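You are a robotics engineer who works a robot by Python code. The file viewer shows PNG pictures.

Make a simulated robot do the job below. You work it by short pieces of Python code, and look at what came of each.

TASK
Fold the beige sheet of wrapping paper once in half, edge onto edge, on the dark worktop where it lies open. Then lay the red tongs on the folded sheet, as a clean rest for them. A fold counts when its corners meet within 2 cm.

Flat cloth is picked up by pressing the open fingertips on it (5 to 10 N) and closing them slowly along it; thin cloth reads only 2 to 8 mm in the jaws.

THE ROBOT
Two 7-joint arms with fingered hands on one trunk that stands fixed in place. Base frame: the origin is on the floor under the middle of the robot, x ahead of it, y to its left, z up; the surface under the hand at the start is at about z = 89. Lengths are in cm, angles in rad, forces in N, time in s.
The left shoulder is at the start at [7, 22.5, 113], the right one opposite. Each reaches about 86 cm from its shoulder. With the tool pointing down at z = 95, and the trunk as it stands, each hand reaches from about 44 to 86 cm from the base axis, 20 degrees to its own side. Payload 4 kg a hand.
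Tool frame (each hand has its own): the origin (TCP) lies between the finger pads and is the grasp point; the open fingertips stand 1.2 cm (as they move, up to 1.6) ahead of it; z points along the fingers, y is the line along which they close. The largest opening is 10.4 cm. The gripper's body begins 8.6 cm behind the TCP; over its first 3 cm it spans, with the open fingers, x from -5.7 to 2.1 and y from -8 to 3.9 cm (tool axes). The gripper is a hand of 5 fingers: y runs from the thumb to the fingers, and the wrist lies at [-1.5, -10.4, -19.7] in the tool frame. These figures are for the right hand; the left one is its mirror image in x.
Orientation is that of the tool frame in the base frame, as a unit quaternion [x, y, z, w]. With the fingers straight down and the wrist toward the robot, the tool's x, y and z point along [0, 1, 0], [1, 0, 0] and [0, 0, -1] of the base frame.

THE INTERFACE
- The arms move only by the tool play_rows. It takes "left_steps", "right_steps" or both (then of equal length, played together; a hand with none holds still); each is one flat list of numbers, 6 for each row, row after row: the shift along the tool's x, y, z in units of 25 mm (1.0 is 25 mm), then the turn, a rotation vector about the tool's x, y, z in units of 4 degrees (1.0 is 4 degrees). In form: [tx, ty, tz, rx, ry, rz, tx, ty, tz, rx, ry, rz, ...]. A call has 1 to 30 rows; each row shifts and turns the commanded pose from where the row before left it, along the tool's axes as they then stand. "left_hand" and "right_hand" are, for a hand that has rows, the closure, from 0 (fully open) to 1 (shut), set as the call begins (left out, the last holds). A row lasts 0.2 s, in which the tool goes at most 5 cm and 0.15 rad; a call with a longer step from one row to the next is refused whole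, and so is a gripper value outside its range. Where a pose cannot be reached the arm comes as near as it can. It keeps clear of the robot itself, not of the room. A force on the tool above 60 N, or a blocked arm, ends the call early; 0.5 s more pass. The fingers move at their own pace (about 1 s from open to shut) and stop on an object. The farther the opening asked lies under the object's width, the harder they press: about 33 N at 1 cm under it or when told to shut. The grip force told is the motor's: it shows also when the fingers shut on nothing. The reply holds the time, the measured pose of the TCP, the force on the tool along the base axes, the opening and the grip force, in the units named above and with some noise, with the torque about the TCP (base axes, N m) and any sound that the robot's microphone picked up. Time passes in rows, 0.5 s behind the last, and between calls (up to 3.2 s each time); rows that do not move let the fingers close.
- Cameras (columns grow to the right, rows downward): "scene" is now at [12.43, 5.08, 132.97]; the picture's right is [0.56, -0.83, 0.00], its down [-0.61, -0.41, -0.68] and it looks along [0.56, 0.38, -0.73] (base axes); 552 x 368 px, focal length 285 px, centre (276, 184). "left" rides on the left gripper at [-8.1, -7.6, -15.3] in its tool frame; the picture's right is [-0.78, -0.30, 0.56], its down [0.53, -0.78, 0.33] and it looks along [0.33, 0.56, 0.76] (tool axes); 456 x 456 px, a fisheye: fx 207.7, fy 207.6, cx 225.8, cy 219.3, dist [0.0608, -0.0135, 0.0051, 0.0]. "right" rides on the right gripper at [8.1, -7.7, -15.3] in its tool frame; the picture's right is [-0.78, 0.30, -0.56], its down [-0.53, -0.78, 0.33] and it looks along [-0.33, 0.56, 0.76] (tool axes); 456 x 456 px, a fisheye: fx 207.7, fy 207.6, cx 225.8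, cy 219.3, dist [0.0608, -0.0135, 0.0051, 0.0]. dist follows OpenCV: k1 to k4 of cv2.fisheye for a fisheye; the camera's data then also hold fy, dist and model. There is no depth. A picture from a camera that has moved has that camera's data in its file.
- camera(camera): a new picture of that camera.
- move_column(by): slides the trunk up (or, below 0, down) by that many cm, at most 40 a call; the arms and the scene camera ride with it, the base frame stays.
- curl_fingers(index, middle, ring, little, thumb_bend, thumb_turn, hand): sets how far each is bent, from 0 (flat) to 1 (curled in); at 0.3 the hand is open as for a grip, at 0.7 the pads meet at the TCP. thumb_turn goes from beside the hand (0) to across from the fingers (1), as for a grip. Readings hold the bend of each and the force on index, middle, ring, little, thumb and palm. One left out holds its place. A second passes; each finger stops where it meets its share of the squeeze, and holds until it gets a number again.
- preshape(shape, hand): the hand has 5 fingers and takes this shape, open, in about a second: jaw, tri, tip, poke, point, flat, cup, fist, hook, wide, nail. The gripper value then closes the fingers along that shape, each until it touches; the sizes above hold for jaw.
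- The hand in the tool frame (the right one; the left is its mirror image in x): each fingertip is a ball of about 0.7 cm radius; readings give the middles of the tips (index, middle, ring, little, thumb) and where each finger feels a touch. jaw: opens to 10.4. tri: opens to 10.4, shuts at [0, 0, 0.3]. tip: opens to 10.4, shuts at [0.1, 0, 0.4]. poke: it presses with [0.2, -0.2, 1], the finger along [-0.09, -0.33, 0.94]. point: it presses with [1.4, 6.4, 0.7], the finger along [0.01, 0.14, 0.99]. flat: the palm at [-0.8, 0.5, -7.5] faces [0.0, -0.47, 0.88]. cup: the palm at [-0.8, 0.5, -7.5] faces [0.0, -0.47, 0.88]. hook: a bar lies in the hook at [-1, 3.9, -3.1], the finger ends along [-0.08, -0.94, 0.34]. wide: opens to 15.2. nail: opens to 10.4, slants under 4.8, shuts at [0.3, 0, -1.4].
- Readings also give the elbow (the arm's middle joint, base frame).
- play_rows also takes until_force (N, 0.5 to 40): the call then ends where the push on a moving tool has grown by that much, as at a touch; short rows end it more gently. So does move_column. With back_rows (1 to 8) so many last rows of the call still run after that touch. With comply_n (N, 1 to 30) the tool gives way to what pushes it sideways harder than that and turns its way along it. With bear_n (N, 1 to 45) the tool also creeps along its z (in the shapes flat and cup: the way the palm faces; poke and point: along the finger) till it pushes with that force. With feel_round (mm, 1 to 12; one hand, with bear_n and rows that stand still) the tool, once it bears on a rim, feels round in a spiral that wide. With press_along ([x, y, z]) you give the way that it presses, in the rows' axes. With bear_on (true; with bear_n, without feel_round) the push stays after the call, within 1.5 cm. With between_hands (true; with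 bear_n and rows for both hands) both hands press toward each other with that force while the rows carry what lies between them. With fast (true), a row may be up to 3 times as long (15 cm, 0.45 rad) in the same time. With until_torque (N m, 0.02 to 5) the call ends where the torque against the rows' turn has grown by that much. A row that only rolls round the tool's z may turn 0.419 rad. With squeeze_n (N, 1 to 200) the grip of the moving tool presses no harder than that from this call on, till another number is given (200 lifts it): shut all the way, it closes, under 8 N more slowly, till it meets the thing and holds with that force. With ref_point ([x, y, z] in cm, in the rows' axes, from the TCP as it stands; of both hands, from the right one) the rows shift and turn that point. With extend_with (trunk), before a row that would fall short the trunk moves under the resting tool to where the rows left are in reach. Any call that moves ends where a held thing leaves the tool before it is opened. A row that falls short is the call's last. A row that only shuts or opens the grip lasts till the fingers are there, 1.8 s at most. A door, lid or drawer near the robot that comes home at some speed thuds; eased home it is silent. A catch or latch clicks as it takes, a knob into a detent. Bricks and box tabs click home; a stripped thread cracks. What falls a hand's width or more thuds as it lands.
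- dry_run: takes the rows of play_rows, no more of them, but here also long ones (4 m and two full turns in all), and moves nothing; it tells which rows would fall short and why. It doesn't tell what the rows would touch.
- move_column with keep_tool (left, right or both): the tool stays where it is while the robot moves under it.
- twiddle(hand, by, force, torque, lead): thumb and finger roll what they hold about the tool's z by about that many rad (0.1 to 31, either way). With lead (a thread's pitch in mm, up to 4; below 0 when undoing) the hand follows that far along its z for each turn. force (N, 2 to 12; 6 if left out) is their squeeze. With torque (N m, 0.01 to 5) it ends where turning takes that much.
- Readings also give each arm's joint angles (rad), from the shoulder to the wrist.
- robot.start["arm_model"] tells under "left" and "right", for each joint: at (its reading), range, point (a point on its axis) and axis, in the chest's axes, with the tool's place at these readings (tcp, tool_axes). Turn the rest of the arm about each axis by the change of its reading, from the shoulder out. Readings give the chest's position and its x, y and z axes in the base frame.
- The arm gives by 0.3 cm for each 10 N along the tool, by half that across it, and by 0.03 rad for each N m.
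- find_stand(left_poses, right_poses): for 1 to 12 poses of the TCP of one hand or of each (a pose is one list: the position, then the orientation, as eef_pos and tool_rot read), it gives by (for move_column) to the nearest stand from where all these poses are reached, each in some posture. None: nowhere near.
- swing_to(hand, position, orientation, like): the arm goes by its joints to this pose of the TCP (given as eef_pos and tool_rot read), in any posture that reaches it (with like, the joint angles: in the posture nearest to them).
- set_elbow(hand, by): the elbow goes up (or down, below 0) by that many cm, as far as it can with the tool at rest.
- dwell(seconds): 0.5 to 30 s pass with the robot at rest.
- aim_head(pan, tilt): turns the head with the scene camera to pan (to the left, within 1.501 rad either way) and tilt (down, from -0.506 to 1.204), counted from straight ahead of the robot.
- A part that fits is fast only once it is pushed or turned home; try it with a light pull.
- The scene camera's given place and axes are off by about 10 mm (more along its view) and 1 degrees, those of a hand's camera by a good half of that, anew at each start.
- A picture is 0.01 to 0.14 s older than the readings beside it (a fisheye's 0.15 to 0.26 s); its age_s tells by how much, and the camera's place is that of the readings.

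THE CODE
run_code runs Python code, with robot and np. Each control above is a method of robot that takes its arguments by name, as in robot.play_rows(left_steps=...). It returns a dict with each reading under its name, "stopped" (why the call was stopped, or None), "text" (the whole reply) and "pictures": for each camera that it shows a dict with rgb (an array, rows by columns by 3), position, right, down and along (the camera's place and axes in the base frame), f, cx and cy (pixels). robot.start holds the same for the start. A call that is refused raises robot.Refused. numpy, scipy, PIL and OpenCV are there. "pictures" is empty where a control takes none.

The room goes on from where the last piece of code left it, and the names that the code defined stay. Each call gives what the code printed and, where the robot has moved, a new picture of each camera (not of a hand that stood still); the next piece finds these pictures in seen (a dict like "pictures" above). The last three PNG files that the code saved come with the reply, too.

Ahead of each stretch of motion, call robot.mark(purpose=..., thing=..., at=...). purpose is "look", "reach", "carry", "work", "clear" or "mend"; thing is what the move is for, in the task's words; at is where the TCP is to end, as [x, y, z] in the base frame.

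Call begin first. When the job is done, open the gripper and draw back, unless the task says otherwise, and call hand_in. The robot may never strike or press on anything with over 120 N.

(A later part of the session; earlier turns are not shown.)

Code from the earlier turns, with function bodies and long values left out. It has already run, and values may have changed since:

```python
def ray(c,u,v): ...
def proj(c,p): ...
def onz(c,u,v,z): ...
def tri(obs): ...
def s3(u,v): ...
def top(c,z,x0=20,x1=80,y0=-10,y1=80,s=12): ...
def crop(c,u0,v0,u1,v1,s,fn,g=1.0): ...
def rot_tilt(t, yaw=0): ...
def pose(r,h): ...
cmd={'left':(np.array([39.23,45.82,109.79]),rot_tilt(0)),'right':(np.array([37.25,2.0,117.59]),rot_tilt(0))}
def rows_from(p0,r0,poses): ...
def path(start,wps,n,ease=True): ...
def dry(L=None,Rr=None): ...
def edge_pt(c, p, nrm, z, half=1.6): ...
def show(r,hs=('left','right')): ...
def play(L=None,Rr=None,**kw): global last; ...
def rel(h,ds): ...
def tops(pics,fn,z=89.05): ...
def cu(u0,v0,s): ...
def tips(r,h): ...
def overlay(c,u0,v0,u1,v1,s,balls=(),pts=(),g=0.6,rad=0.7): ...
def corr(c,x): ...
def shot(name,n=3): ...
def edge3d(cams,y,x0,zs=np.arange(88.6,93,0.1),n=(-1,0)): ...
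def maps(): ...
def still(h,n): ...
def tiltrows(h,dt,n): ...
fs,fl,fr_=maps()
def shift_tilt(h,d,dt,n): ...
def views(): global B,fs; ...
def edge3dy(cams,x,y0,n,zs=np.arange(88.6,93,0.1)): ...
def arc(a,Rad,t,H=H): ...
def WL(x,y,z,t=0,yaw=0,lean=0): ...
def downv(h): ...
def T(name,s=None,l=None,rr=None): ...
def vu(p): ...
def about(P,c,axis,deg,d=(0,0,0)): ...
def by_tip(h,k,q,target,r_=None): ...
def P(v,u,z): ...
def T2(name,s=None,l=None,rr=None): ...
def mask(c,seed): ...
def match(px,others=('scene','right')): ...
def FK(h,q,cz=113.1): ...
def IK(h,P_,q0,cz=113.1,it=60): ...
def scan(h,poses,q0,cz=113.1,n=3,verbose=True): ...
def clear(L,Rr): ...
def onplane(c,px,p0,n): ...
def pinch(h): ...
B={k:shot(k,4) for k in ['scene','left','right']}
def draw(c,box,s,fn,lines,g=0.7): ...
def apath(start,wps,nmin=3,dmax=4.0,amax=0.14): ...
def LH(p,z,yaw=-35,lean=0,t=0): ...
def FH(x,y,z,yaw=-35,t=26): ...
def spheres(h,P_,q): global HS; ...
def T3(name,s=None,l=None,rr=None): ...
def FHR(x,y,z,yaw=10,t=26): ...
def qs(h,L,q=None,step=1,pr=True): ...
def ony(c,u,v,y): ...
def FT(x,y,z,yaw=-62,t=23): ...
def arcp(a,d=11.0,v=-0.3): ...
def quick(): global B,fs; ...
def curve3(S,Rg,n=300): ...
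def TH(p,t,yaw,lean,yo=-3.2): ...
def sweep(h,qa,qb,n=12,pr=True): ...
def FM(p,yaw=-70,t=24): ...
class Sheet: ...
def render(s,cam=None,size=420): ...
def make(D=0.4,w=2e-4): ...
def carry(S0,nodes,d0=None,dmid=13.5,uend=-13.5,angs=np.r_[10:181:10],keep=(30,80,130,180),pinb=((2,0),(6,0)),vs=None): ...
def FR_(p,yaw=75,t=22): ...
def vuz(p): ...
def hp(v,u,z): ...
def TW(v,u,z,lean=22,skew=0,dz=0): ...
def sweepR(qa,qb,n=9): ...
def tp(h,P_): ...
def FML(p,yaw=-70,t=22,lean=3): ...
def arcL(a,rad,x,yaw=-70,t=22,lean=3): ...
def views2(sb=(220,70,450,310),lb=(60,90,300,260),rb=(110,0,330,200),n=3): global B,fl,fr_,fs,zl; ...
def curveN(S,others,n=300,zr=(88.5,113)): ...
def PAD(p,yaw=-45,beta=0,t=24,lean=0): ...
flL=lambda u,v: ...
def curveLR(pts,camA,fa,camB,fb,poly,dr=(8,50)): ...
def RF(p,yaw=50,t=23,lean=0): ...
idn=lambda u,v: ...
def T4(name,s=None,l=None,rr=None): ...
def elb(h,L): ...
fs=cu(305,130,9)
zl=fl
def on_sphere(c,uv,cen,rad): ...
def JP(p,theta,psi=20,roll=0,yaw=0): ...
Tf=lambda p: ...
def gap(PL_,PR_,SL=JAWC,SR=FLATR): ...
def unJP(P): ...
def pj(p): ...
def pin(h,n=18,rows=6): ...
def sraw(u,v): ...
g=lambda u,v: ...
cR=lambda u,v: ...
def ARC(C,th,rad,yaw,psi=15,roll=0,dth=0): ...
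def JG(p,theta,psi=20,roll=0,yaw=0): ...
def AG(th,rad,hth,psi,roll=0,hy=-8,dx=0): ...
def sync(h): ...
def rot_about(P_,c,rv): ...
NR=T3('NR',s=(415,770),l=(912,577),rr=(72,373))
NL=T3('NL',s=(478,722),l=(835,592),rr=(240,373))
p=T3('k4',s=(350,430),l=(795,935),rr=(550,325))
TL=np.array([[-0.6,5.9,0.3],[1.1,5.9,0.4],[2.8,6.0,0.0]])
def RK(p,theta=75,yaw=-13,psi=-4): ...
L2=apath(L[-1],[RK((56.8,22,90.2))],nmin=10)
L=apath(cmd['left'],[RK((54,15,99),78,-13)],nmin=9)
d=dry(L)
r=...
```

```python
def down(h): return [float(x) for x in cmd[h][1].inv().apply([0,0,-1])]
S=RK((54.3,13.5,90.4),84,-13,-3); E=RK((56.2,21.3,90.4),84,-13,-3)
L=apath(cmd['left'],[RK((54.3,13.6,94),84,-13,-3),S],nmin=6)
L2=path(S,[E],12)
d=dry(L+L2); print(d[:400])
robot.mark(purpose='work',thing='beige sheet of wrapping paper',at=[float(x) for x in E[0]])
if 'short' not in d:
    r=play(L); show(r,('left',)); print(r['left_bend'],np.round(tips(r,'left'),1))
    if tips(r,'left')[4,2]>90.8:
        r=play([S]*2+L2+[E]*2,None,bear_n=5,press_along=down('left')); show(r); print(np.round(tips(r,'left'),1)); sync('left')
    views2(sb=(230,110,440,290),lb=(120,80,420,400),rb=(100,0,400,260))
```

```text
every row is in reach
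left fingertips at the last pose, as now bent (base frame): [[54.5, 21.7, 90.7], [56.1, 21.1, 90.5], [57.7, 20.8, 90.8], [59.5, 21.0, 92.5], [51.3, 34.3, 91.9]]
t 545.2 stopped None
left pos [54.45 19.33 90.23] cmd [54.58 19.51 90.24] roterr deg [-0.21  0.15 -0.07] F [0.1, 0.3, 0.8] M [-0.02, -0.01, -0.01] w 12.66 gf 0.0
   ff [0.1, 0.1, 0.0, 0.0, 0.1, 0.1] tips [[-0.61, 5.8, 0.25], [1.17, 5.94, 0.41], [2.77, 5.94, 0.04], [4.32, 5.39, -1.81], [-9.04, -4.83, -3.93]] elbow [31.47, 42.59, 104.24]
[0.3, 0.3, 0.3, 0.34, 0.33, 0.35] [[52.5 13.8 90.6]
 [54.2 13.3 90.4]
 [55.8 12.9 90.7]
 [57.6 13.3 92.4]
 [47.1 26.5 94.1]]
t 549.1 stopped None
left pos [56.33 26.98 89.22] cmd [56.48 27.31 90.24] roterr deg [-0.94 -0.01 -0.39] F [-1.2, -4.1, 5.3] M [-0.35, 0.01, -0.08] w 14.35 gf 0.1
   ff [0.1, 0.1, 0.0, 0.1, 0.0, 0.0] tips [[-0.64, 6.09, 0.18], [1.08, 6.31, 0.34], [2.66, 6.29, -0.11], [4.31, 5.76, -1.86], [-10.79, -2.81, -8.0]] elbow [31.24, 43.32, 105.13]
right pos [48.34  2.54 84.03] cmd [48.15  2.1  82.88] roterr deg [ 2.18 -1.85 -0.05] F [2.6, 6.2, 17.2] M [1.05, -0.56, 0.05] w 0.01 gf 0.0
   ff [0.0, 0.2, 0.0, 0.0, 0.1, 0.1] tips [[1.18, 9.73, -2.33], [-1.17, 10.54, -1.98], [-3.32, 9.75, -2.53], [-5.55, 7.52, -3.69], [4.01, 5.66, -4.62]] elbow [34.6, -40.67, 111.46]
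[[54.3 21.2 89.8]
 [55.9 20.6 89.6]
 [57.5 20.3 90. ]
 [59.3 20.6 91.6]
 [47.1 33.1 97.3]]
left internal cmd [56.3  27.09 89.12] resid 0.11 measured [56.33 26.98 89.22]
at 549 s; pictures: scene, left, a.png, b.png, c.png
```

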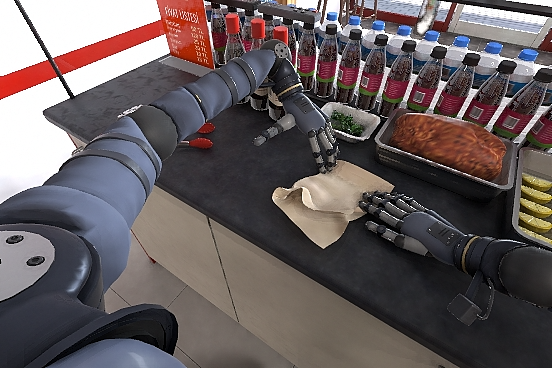

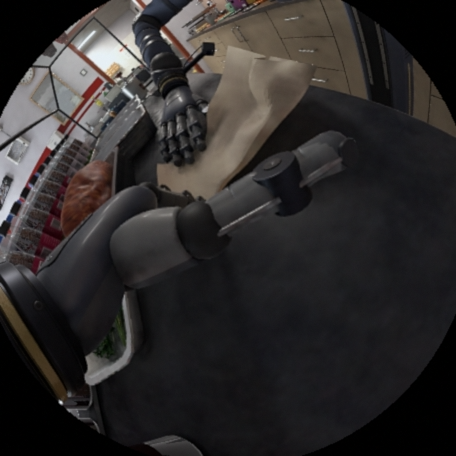

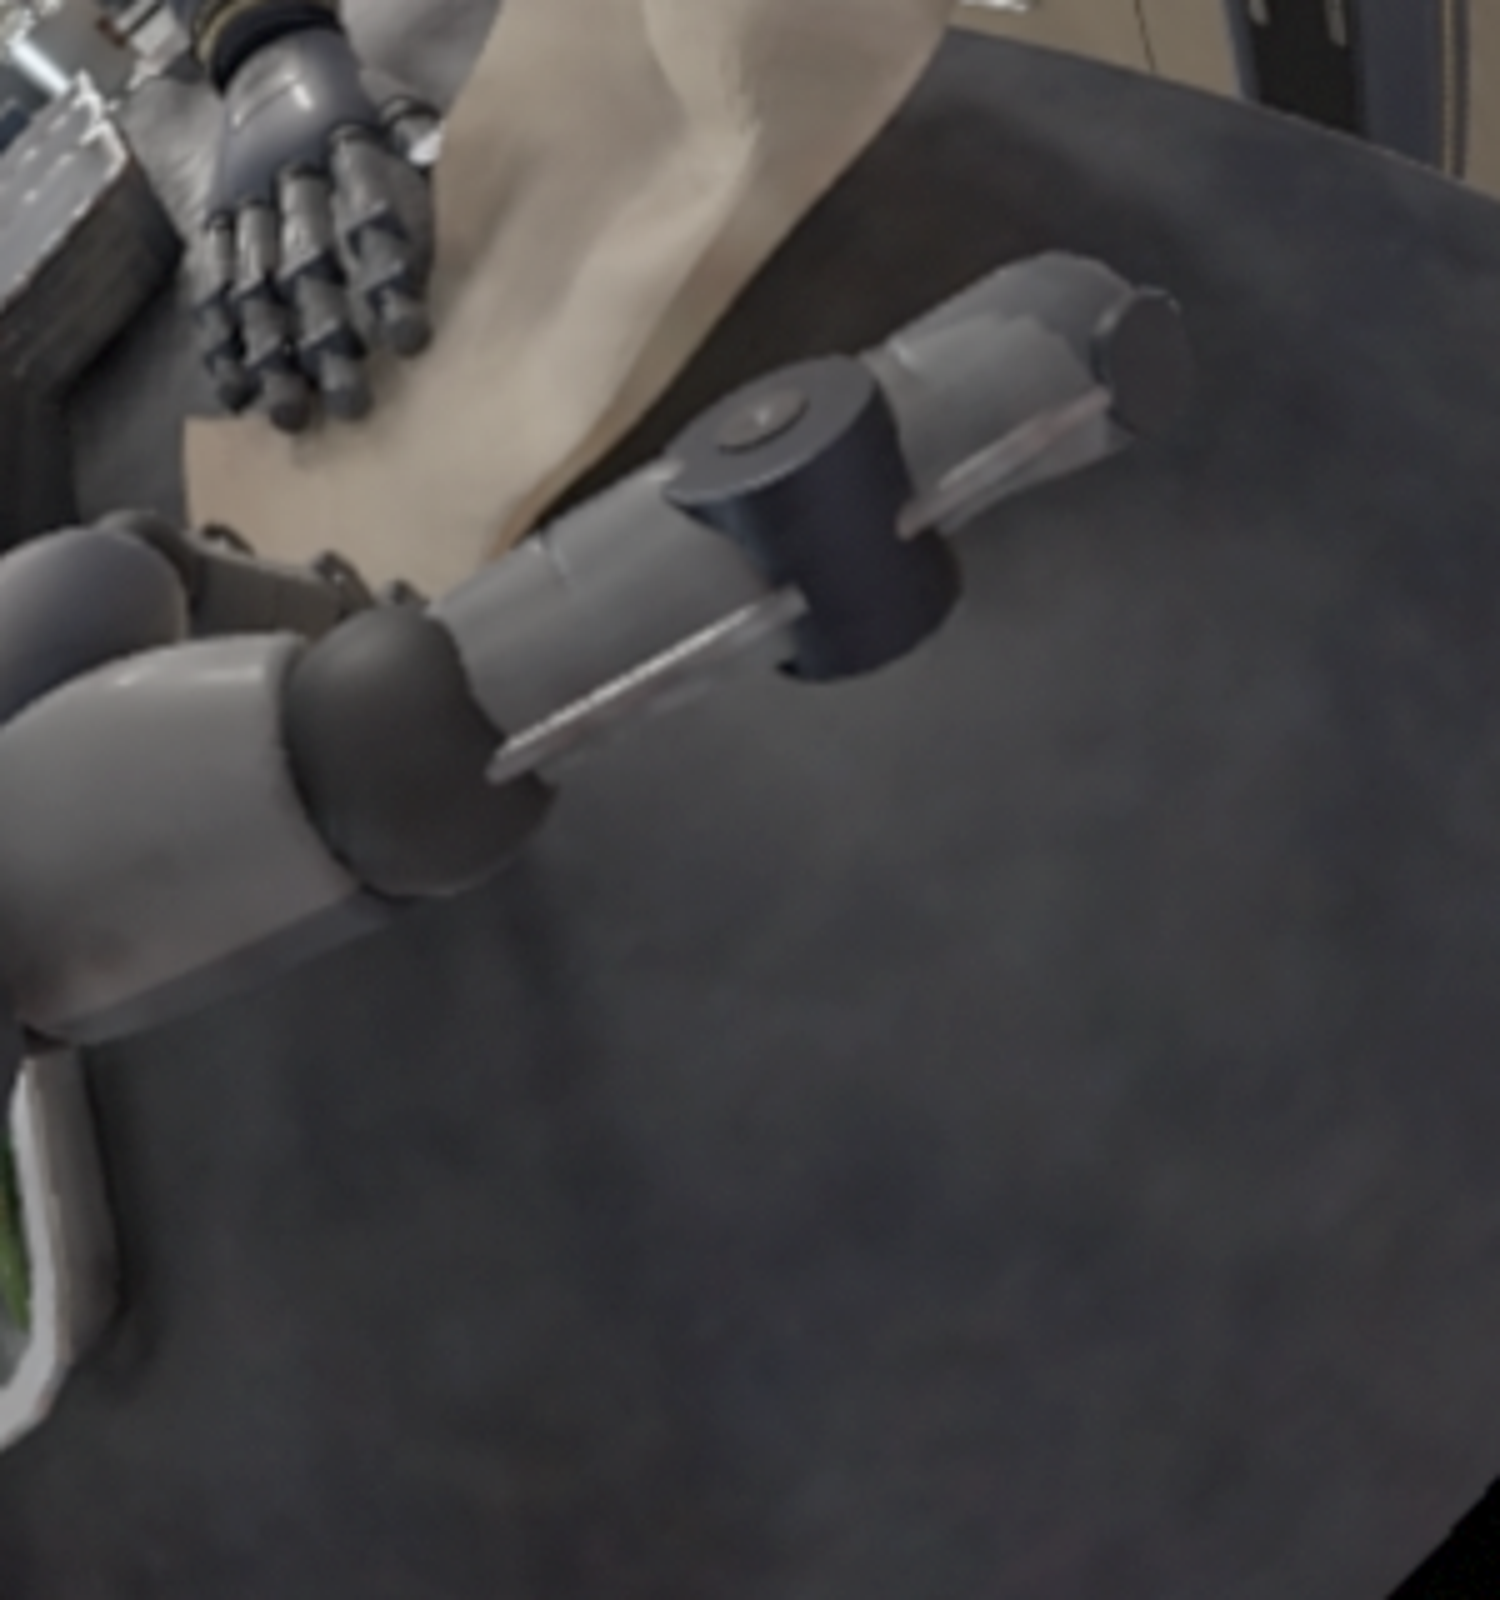

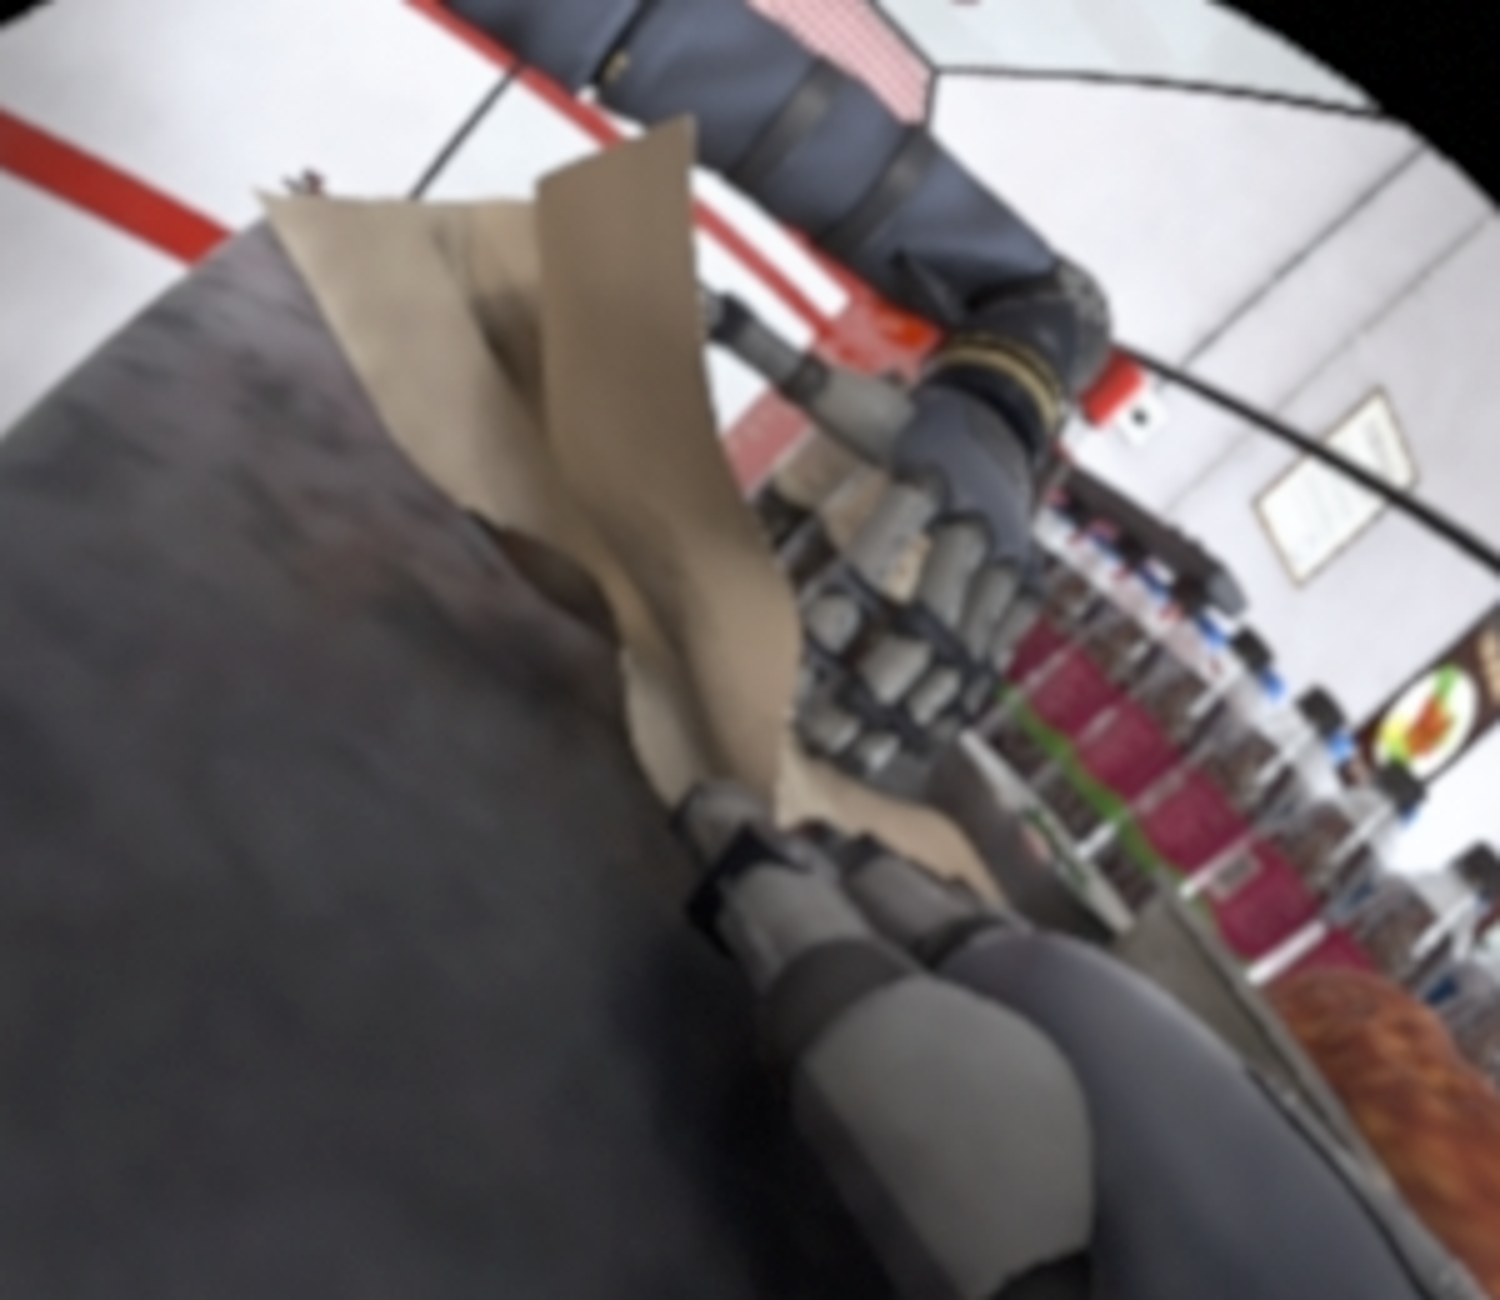

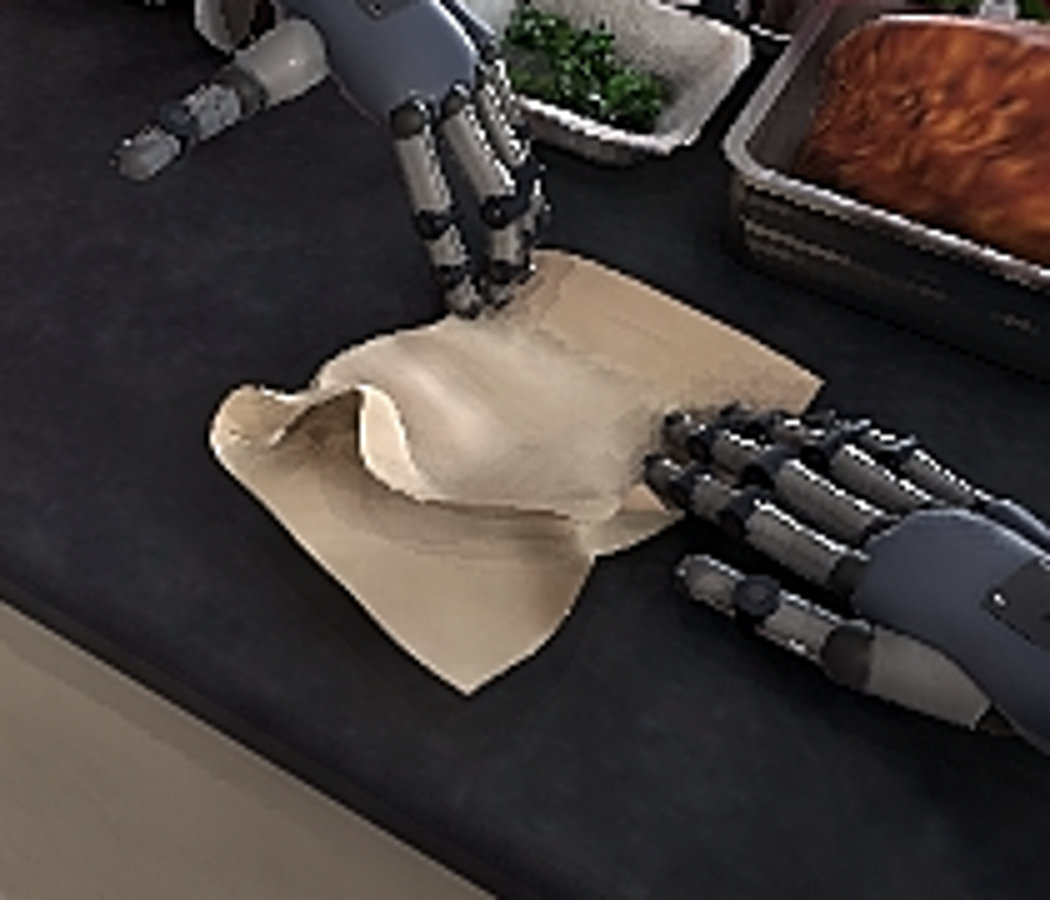

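```python
FL=T3('FL',s=(823,382),l=(185,420))
NR=T3('NR',s=(468,693),rr=(255,190))
NL=T3('NL',s=(575,520),rr=(693,115)); print(pj(NL))
print('flap edge',[np.round(onz(B['left'],*zl(*uv),90),1).tolist() for uv in [(185,420),(270,418),(435,330)]])
print('base edge',[np.round(onz(B['scene'],*fs(*uv),89.5),1).tolist() for uv in [(600,555),(640,540),(690,515)]])
print('far',[np.round(onz(B['scene'],*fs(*uv),89.8),1).tolist() for uv in [(823,382),(700,312),(600,260),(550,250),(450,320)]])
print(np.round(tips(r,'right'),1))
crop(B['scene'],340,150,410,235,12,'c.png',1.0); crop(B['left'],140,40,330,220,7,'a.png',0.7)
```

```text
FL [57.1  6.6 91.2] err 0.3
NR [34.9 11.6 93.9] err 1.4
NL [39.2 10.9 98.5] err 0.9
[[574, 521], [526, -175], [697, 116]]
flap edge [[57.8, 3.4, 90.0], [55.0, 8.4, 90.0], [49.7, 11.9, 90.0]]
base edge [[45.4, 10.9, 89.5], [46.9, 9.9, 89.5], [49.1, 8.7, 89.5]]
far [[58.5, 6.6, 89.8], [59.7, 12.4, 89.8], [60.4, 17.5, 89.8], [59.8, 19.6, 89.8], [53.2, 21.4, 89.8]]
[[50.3 10.7 89.6]
 [52.8 10.6 89.6]
 [54.4  8.9 89.9]
 [55.5  5.8 90.2]
 [45.9  7.5 90.3]]
at 549 s; pictures: c.png, a.png
```

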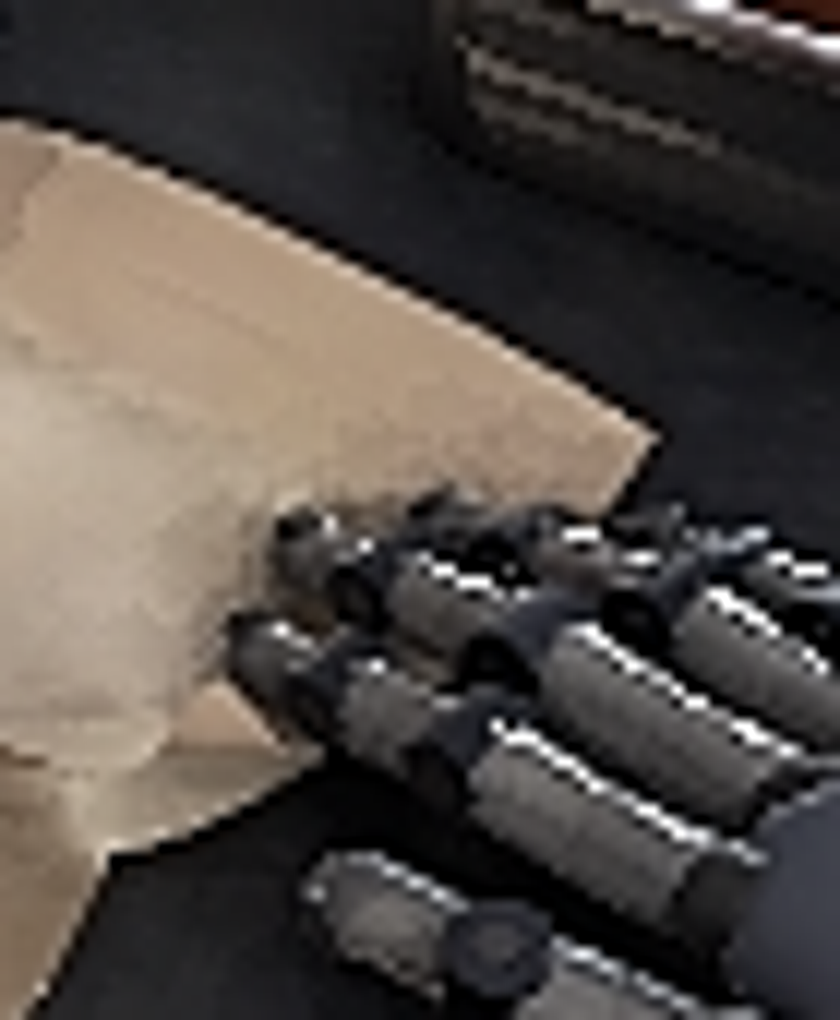

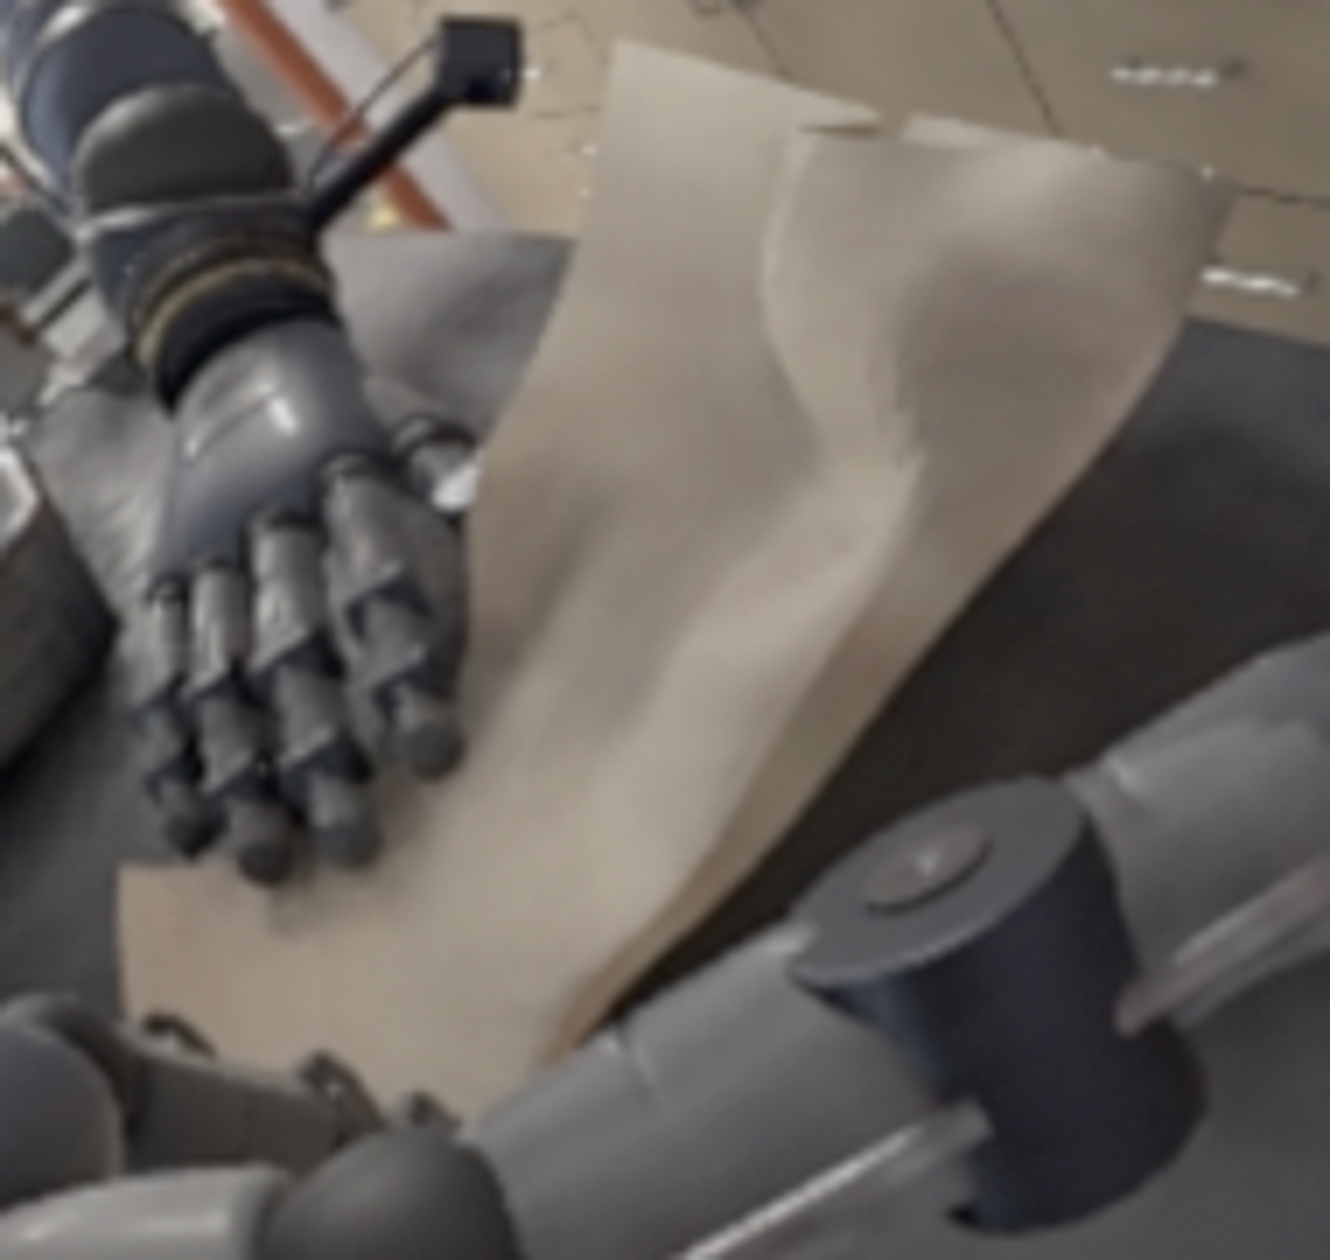

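```python
p,q=cmd['left']; P_=(p+[-0.15,-0.7,0],q)
robot.mark(purpose='work',thing='beige sheet of wrapping paper',at=[float(x) for x in P_[0]])
r=play([P_]*9,None,bear_n=14,bear_on=True,press_along=down('left')); sync('left'); show(r,('left',)); print(np.round(tips(r,'left'),1))
sync('right'); p,q=cmd['right']
Rr=apath(cmd['right'],[(p+[0,0,3.2],q),RF((50.5,7,97),68,18),RF((47,8,103.5),68,18)],nmin=8)
d=dry(None,Rr); print(d[:200]); clear(None,Rr)
robot.mark(purpose='reach',thing='beige sheet of wrapping paper',at=[float(x) for x in Rr[-1][0]])
if 'short' not in d:
    r=play(None,Rr); show(r)
    views2(sb=(250,110,440,290),lb=(120,20,340,220),rb=(60,80,330,330))
```

```text
left internal cmd [56.15 26.45 88.38] resid 0.12 measured [56.13 26.51 89.09]
t 551.6 stopped None
left pos [56.13 26.51 89.09] cmd [56.15 26.45 88.38] roterr deg [-1.99 -0.22  0.  ] F [0.1, 3.0, 13.4] M [-0.89, 0.02, 0.0] w 14.31 gf 0.1
   ff [0.0, 0.0, 0.0, 0.0, 0.1, 0.0] tips [[-0.62, 5.95, 0.28], [1.07, 6.18, 0.22], [2.79, 6.01, -0.01], [4.31, 5.76, -1.86], [-10.79, -2.81, -8.0]] elbow [31.07, 43.02, 105.07]
[[54.2 20.9 89.7]
 [55.8 20.3 89.7]
 [57.5 20.1 89.8]
 [59.2 20.2 91.5]
 [46.8 32.7 97.1]]
right internal cmd [48.18  2.13 82.83] resid 0.13 measured [48.26  2.5  83.96]
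every row is in reach
right fingertips at the last pose, as now bent (base frame): [[44.4, 7.9, 103.6], [46.9, 8.1, 103.5], [48.6, 6.4, 103.7], [49.7, 3.2, 104.2], [40.1, 4.8, 104.6]]
gap between the arms: [12.0, 11.6, 12.9, 15.3, 16.6, 17.7, 18.7, 19.1] 
lowest non-tip part: 87.5
t 555.2 stopped None
left pos [56.32 26.38 89.12] cmd [56.15 26.45 88.38] roterr deg [-2.21 -0.09 -0.24] F [-0.8, 2.6, 14.8] M [-0.98, 0.03, -0.07] w 14.32 gf 0.0
   ff [0.0, 0.1, 0.0, 0.0, 0.1, 0.1] tips [[-0.63, 5.83, 0.15], [1.06, 6.29, 0.28], [2.74, 6.1, -0.1], [4.39, 5.62, -1.89], [-10.79, -2.81, -8.0]] elbow [31.1, 43.25, 104.62]
right pos [42.24 -0.37 98.31] cmd [42.43 -0.39 98.34] roterr deg [-0.22 -0.27 -0.35] F [0.4, -0.1, -0.1] M [-0.03, 0.01, 0.01] w 0.0 gf 0.1
   ff [0.0, 0.0, 0.0, 0.1, 0.1, 0.1] tips [[1.1, 9.39, -2.09], [-1.17, 10.54, -1.98], [-3.31, 9.64, -2.38], [-5.55, 7.52, -3.69], [4.01, 5.66, -4.62]] elbow [29.7, -42.52, 127.32]
at 555 s; pictures: scene, right, left, a.png, b.png, c.png
```

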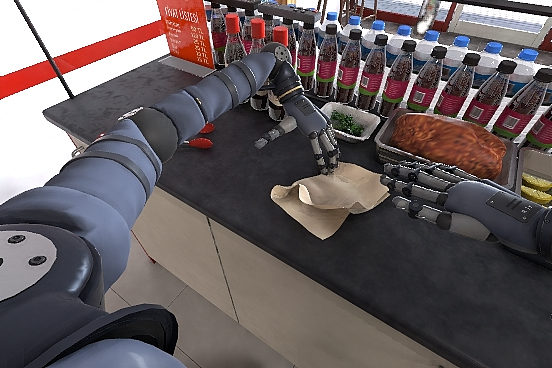

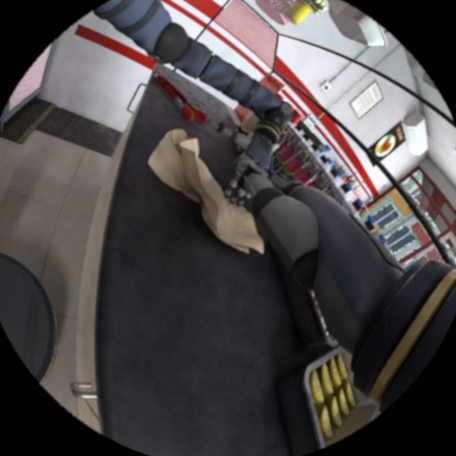

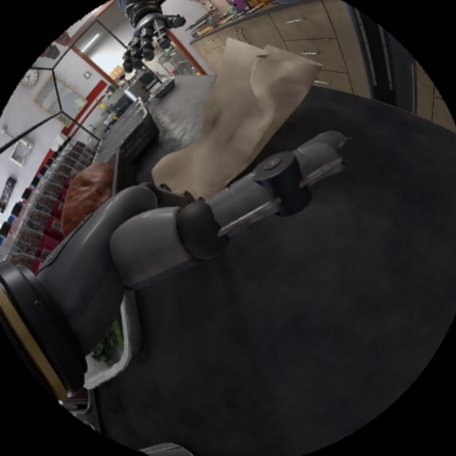

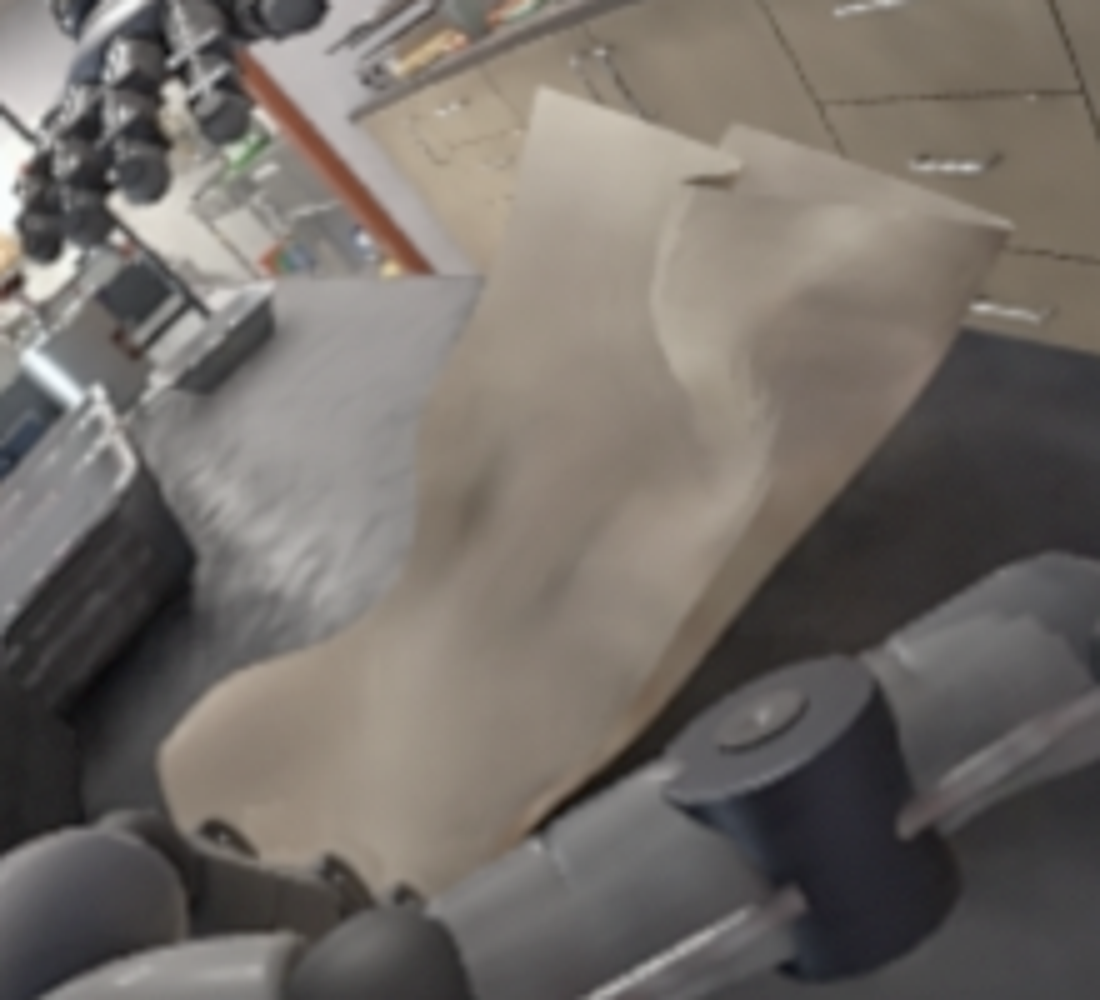

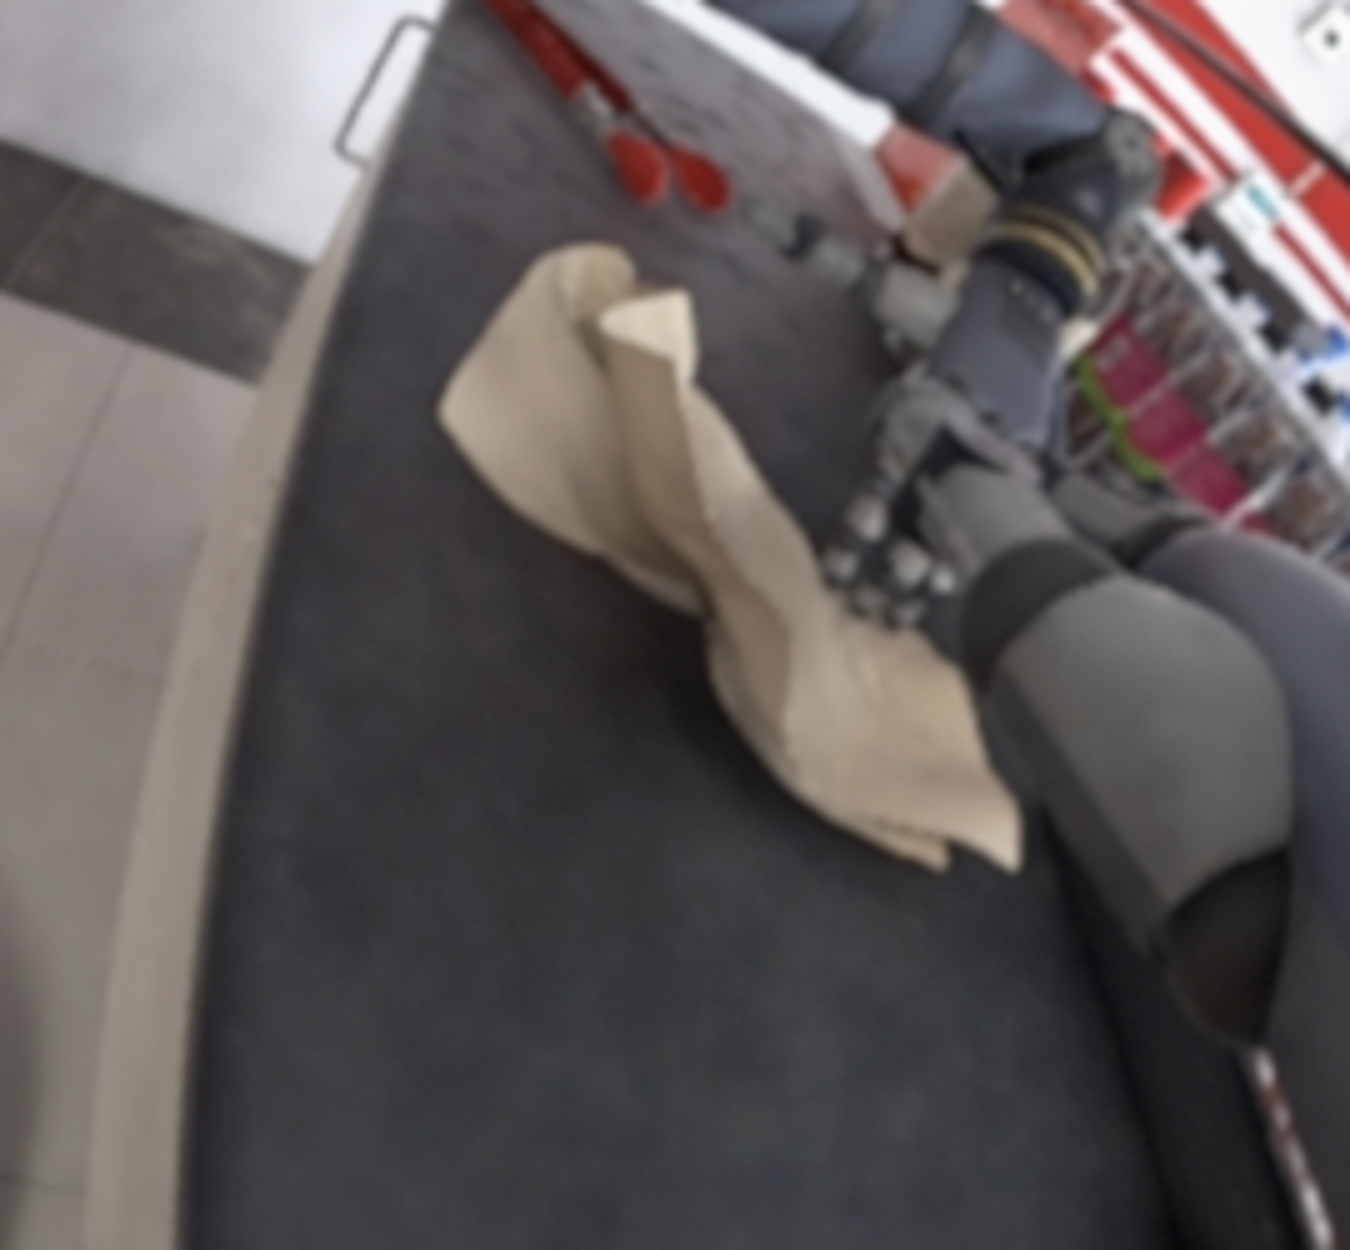

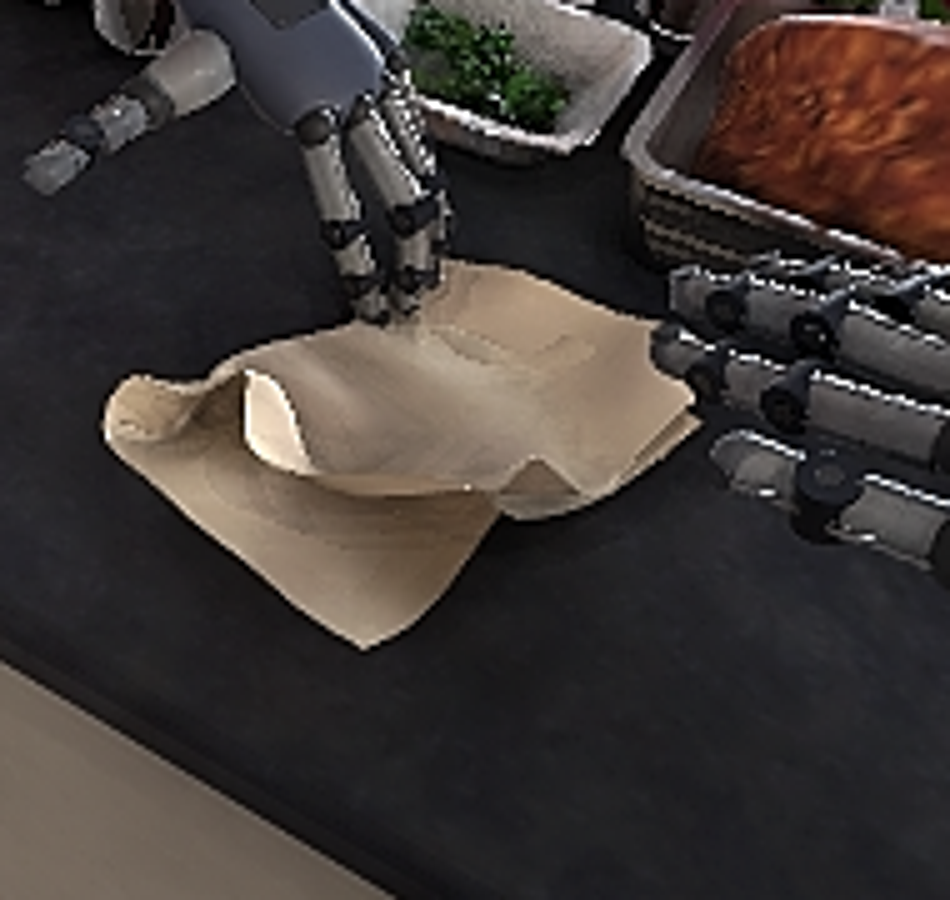

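```python
FR=T3('FR',s=(702,422),rr=(945,869))
FL=T3('FL',l=(160,755),rr=(1016,871)); print(pj(FL))
NR=T3('NR',s=(367,651),rr=(440,412),l=(735,123))
NL=T3('NL',l=(540,87),s=(470,488)); print(pj(NL))
print('far d',np.round(FL-FR,1),'near d',np.round(NL-NR,1))
p=T3('nf',s=(105,425),rr=(560,255),l=(1012,228)); print(pj(p))
p=T3('k2',s=(247,372),rr=(688,290)); print(pj(p))
p=T3('k3',s=(250,445),rr=(600,320)); print(pj(p))
p=T3('kink',s=(540,458),rr=(790,640)); print(pj(p))
p=T3('bkink',s=(497,515),rr=(703,615)); print(pj(p))
```

```text
FR [55.1  6.6 90.7] err 0.3
FL [58.3  6.7 91.4] err 0.8
[[732, 359], [164, 755], [1020, 870]]
NR [35.1 12.  95.8] err 0.5
NL [39.2 11.4 99.5] err 3.1
[[461, 496], [525, 87], [673, 385]]
far d [3.3 0.1 0.7] near d [ 4.1 -0.6  3.7]
nf [38.7 24.1 95.1] err 0.9
[[108, 425], [1014, 232], [560, 251]]
k2 [41.6 20.2 97.8] err 0.6
[[248, 370], [682, 181], [685, 290]]
k3 [39.6 18.9 96.3] err 1.1
[[248, 449], [760, 192], [605, 319]]
kink [46.7 10.8 94.1] err 0.1
[[540, 458], [419, 440], [790, 640]]
bkink [44.  11.1 93.5] err 0.5
[[498, 513], [514, 391], [701, 615]]
at 555 s; pictures: none, as the robot has not moved
```

```python
sync('right')
W=[RF((43,14.3,102.3),68,18),RF((41.2,14.7,96.5),68,18),RF((40.2,15.0,92.6),68,18)]
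Rr=apath(cmd['right'],W,nmin=12)
d=dry(None,Rr); print(d[:250]); clear(None,Rr); print(elb('right',Rr))
robot.mark(purpose='work',thing='beige sheet of wrapping paper',at=[float(x) for x in Rr[-1][0]])
if 'short' not in d:
    r=play(None,Rr); show(r)
    views2(sb=(250,110,440,290),lb=(120,20,340,220),rb=(100,30,360,260))
```

```text
right internal cmd [42.32 -0.29 98.41] resid 0.1 measured [42.24 -0.37 98.31]
every row is in reach
right fingertips at the last pose, as now bent (base frame): [[37.7, 14.7, 92.2], [40.3, 14.9, 92.5], [42.0, 13.2, 92.6], [43.1, 10.1, 93.2], [33.5, 11.7, 93.5]]
gap between the arms: [18.6, 17.9, 17.3, 16.9, 16.9, 17.0, 16.9, 16.7, 16.6, 16.7, 16.9, 17.0] 
lowest non-tip part: 90.7
([[30.0, -42.0, 126.0], [34.0, -40.0, 123.0], [35.0, -39.0, 119.0], [34.0, -40.0, 107.0], [32.0, -40.0, 101.0]], array([ 1.11,  0.61, -1.54,  2.3 , -2.55,  0.82, -2.46]), np.float64(0.0))
t 558.1 stopped None
left pos [56.35 26.41 89.12] cmd [56.15 26.45 88.38] roterr deg [-2.09  0.01 -0.25] F [-1.0, 1.6, 12.3] M [-0.87, 0.05, -0.14] w 14.32 gf 0.0
   ff [0.1, 0.0, 0.1, 0.1, 0.0, 0.0] tips [[-0.56, 5.99, 0.22], [1.1, 6.39, 0.23], [2.69, 6.05, 0.0], [4.39, 5.62, -1.89], [-10.79, -2.81, -8.0]] elbow [31.08, 42.82, 105.19]
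right pos [35.9   6.56 87.35] cmd [35.63  6.61 87.44] roterr deg [-0.22 -0.27 -0.35] F [-0.1, 0.3, -0.3] M [0.0, 0.0, -0.03] w 0.0 gf 0.0
   ff [0.0, 0.0, 0.0, 0.1, 0.1, 0.1] tips [[1.14, 9.38, -2.19], [-1.1, 10.54, -1.9], [-3.31, 9.64, -2.38], [-5.55, 7.52, -3.69], [4.01, 5.66, -4.62]] elbow [35.39, -38.92, 109.21]
at 558 s; pictures: scene, right, a.png, b.png, c.png
```

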